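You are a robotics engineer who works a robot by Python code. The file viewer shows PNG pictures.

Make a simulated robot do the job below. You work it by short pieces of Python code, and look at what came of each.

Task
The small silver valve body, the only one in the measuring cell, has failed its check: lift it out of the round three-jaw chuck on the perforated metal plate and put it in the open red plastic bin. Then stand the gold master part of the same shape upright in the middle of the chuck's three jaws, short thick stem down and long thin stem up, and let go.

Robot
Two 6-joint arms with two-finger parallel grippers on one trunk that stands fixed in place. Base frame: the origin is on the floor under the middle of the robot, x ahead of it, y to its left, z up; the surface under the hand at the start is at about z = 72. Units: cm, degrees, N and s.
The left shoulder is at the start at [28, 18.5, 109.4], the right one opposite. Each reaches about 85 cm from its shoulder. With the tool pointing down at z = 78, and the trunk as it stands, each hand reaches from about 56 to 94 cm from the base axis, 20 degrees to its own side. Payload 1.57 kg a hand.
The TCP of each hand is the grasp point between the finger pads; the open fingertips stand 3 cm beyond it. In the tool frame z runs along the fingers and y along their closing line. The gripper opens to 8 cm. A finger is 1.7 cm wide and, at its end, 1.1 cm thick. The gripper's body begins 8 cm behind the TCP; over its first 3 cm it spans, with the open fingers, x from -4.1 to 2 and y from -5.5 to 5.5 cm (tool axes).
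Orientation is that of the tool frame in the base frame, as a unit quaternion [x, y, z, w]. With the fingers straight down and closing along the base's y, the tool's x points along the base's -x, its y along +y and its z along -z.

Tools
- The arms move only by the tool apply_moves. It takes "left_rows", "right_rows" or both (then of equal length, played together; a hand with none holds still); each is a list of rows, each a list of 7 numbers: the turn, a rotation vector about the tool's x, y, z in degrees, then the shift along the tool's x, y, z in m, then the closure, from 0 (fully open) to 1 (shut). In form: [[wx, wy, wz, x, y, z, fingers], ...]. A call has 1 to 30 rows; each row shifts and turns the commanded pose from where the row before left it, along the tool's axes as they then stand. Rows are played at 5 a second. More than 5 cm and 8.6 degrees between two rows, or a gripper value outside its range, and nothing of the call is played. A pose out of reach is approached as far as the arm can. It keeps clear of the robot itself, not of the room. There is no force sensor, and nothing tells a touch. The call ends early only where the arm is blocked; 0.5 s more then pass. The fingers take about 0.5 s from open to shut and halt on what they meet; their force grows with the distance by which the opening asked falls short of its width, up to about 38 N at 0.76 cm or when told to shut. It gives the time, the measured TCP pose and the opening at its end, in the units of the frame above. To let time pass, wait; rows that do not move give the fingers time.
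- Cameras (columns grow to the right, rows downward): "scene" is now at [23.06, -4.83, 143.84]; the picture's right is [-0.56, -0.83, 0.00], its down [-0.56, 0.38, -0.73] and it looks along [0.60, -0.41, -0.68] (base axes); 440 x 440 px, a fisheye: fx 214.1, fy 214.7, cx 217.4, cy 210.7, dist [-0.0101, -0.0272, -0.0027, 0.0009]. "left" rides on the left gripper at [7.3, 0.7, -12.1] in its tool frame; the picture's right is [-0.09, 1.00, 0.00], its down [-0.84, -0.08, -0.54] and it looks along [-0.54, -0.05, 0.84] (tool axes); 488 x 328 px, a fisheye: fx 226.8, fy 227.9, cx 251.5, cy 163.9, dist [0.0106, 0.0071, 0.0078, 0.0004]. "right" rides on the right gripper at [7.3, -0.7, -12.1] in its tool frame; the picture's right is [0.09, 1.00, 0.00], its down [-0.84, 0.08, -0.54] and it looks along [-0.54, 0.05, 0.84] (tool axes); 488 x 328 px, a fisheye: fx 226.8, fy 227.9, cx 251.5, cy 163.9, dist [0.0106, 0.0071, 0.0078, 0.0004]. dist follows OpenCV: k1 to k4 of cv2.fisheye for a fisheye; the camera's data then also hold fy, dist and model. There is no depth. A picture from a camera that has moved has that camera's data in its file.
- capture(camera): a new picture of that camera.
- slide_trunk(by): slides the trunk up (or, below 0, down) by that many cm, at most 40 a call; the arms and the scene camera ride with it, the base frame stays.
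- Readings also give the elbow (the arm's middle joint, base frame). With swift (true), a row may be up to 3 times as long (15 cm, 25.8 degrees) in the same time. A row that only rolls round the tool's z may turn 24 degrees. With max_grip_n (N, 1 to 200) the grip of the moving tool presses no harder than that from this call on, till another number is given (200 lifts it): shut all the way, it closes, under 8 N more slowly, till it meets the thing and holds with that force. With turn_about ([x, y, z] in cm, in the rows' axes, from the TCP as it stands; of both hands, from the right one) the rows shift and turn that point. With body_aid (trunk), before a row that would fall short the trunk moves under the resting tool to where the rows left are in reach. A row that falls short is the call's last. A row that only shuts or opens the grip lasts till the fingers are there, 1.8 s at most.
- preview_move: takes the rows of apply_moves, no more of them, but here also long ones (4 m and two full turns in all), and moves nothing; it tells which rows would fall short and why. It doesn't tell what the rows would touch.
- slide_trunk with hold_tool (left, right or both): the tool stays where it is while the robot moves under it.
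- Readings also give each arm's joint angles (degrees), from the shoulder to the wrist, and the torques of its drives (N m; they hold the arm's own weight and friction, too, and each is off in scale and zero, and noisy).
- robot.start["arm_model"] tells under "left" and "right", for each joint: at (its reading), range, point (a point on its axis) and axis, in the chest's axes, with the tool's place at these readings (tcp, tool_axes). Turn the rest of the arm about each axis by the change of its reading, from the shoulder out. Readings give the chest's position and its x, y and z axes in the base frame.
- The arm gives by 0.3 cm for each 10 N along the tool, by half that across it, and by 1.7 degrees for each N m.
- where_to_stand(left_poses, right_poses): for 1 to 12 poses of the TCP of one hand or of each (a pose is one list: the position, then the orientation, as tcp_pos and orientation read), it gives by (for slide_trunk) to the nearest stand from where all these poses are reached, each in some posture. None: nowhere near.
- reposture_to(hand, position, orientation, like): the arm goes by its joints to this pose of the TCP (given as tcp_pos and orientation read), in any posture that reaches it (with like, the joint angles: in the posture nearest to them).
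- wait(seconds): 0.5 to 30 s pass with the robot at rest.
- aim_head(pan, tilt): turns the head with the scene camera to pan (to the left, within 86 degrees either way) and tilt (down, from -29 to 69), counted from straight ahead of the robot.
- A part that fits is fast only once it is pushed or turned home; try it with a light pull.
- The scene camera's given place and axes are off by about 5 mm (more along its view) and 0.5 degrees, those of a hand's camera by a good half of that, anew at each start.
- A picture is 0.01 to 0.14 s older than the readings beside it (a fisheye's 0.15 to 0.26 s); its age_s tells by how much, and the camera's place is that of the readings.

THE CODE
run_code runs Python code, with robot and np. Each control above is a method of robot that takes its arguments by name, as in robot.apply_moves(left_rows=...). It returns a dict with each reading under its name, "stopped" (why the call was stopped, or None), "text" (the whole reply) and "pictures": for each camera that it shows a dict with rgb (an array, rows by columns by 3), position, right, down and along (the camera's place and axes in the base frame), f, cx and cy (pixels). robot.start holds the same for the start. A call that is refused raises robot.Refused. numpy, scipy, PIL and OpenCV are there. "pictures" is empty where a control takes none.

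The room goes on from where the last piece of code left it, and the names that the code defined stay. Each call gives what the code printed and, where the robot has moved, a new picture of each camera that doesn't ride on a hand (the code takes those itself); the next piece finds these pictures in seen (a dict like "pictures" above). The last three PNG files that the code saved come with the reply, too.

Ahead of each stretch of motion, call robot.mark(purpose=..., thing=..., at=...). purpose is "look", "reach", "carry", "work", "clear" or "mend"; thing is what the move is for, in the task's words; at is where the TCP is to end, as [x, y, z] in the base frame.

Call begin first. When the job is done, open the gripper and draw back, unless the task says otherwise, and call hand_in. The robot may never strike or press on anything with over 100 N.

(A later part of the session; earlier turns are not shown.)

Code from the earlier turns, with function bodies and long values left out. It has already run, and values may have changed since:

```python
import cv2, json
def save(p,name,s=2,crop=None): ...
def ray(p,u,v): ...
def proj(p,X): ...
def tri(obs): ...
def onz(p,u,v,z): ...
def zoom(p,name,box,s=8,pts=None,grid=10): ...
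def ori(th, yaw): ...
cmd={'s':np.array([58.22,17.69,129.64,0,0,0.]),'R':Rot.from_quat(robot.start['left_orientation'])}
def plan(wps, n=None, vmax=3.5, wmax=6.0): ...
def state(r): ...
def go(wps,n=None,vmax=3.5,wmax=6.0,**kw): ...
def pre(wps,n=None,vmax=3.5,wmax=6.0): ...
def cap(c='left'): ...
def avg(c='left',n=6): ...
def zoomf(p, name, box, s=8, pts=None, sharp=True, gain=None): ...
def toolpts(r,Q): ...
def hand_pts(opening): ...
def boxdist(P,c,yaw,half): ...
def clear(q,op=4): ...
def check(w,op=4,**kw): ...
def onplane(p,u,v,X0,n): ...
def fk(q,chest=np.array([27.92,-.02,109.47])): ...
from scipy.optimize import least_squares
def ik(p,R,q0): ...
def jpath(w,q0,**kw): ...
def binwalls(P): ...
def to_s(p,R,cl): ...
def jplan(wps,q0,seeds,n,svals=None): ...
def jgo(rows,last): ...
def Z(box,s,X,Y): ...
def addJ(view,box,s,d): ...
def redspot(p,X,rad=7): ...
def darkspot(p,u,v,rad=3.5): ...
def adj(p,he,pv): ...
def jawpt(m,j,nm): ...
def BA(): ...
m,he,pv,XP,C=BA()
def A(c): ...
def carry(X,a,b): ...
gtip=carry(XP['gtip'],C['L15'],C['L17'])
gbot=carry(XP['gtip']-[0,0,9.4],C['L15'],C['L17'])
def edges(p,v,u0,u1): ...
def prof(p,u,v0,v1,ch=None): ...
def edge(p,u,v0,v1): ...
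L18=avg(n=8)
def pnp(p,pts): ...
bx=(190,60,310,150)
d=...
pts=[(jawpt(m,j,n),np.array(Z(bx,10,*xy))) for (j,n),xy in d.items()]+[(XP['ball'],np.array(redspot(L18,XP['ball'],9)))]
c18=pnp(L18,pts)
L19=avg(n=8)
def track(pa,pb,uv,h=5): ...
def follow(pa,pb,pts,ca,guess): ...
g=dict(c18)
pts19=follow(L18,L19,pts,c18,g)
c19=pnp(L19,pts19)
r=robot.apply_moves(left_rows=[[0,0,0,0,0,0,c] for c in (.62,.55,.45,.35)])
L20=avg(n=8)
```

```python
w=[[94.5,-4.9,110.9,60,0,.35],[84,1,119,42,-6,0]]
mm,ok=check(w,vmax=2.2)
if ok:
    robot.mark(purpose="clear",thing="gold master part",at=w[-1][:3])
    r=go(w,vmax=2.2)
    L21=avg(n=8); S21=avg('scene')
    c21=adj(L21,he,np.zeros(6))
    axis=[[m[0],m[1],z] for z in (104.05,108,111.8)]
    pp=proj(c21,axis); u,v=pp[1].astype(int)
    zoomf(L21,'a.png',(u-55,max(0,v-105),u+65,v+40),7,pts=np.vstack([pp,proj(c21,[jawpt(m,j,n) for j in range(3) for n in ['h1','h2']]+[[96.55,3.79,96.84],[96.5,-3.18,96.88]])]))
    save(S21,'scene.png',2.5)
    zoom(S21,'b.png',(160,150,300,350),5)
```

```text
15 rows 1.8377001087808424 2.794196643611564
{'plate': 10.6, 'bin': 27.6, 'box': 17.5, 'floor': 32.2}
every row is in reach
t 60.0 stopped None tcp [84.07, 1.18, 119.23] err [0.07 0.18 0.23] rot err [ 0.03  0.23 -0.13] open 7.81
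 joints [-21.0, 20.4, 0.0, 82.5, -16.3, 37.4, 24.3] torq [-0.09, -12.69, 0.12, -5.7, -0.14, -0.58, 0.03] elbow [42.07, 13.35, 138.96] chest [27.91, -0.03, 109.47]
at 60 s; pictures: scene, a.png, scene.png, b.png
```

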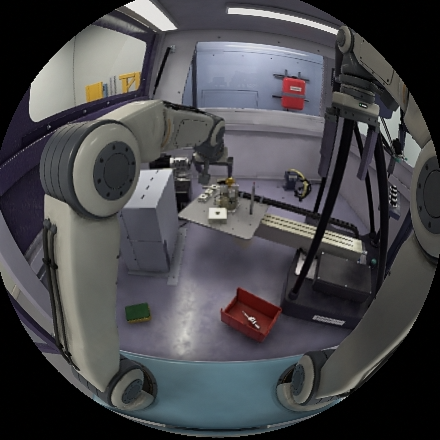

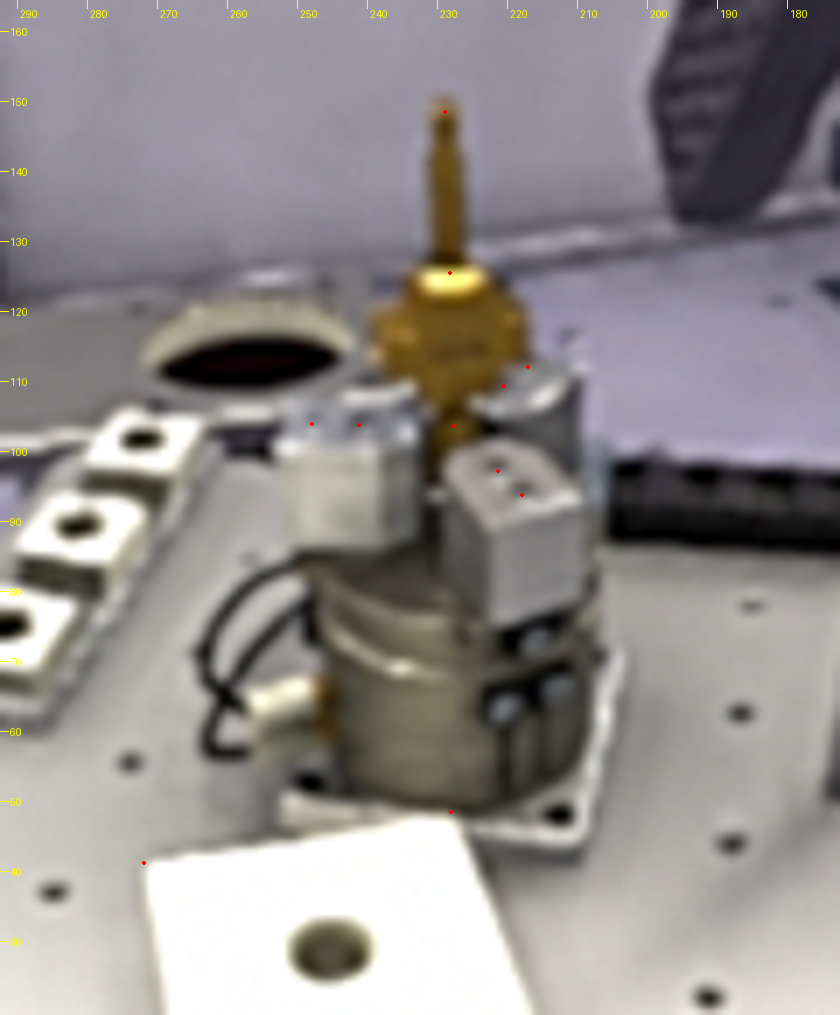

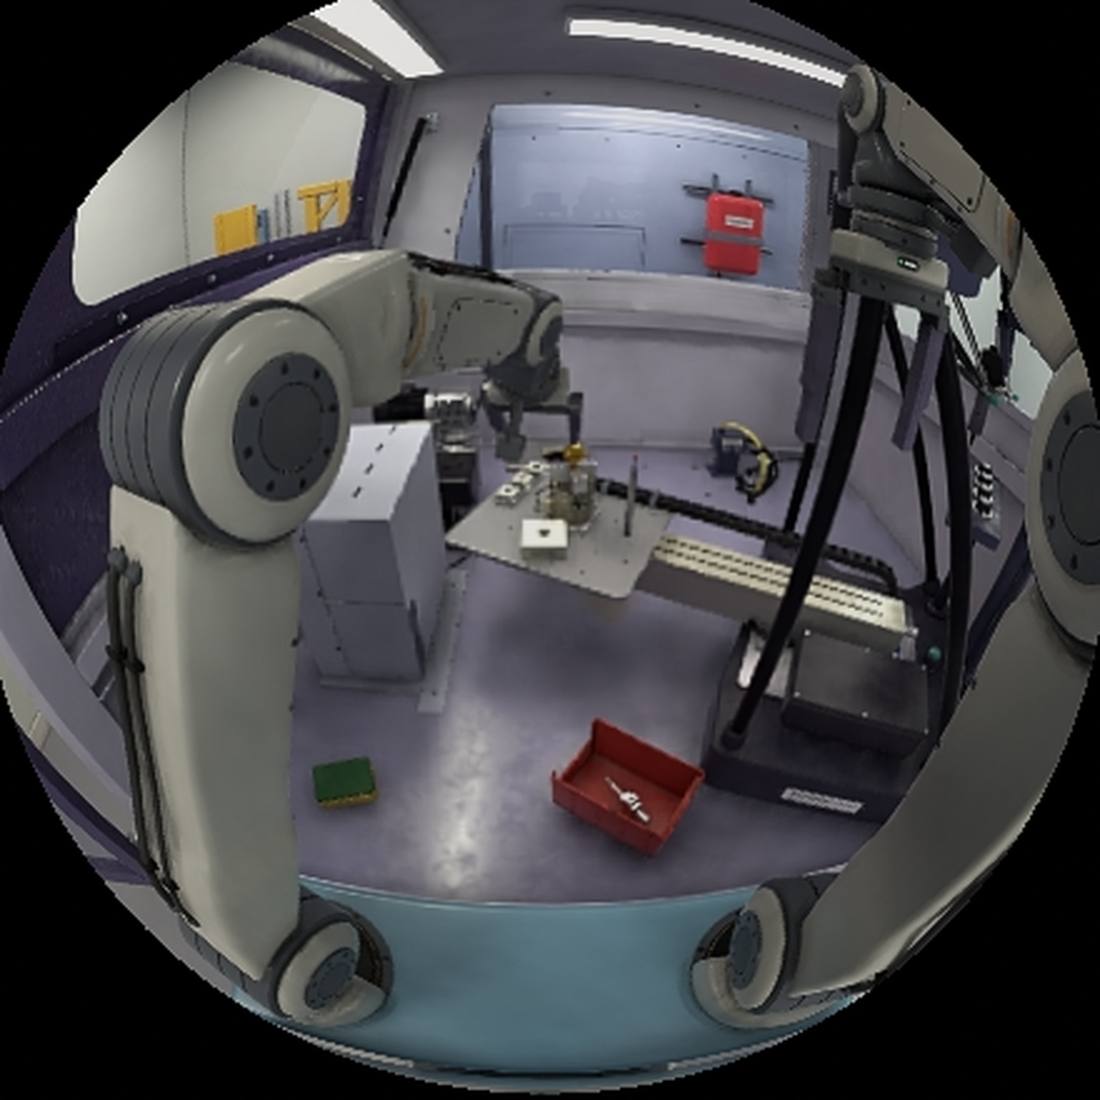

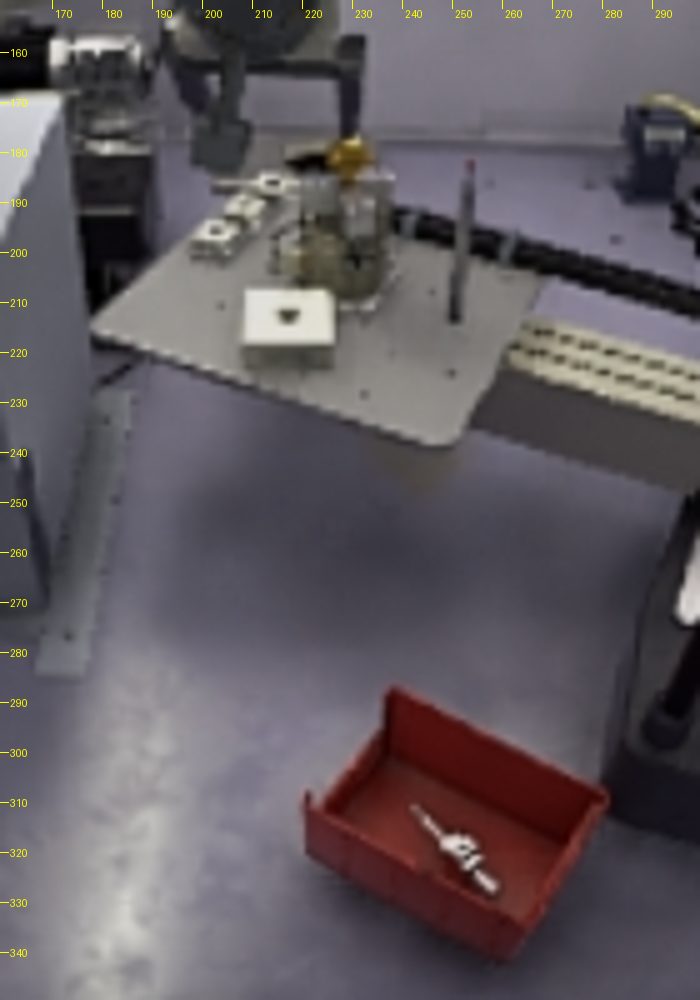

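Request:
hand_in()

```text
Handed in.
```

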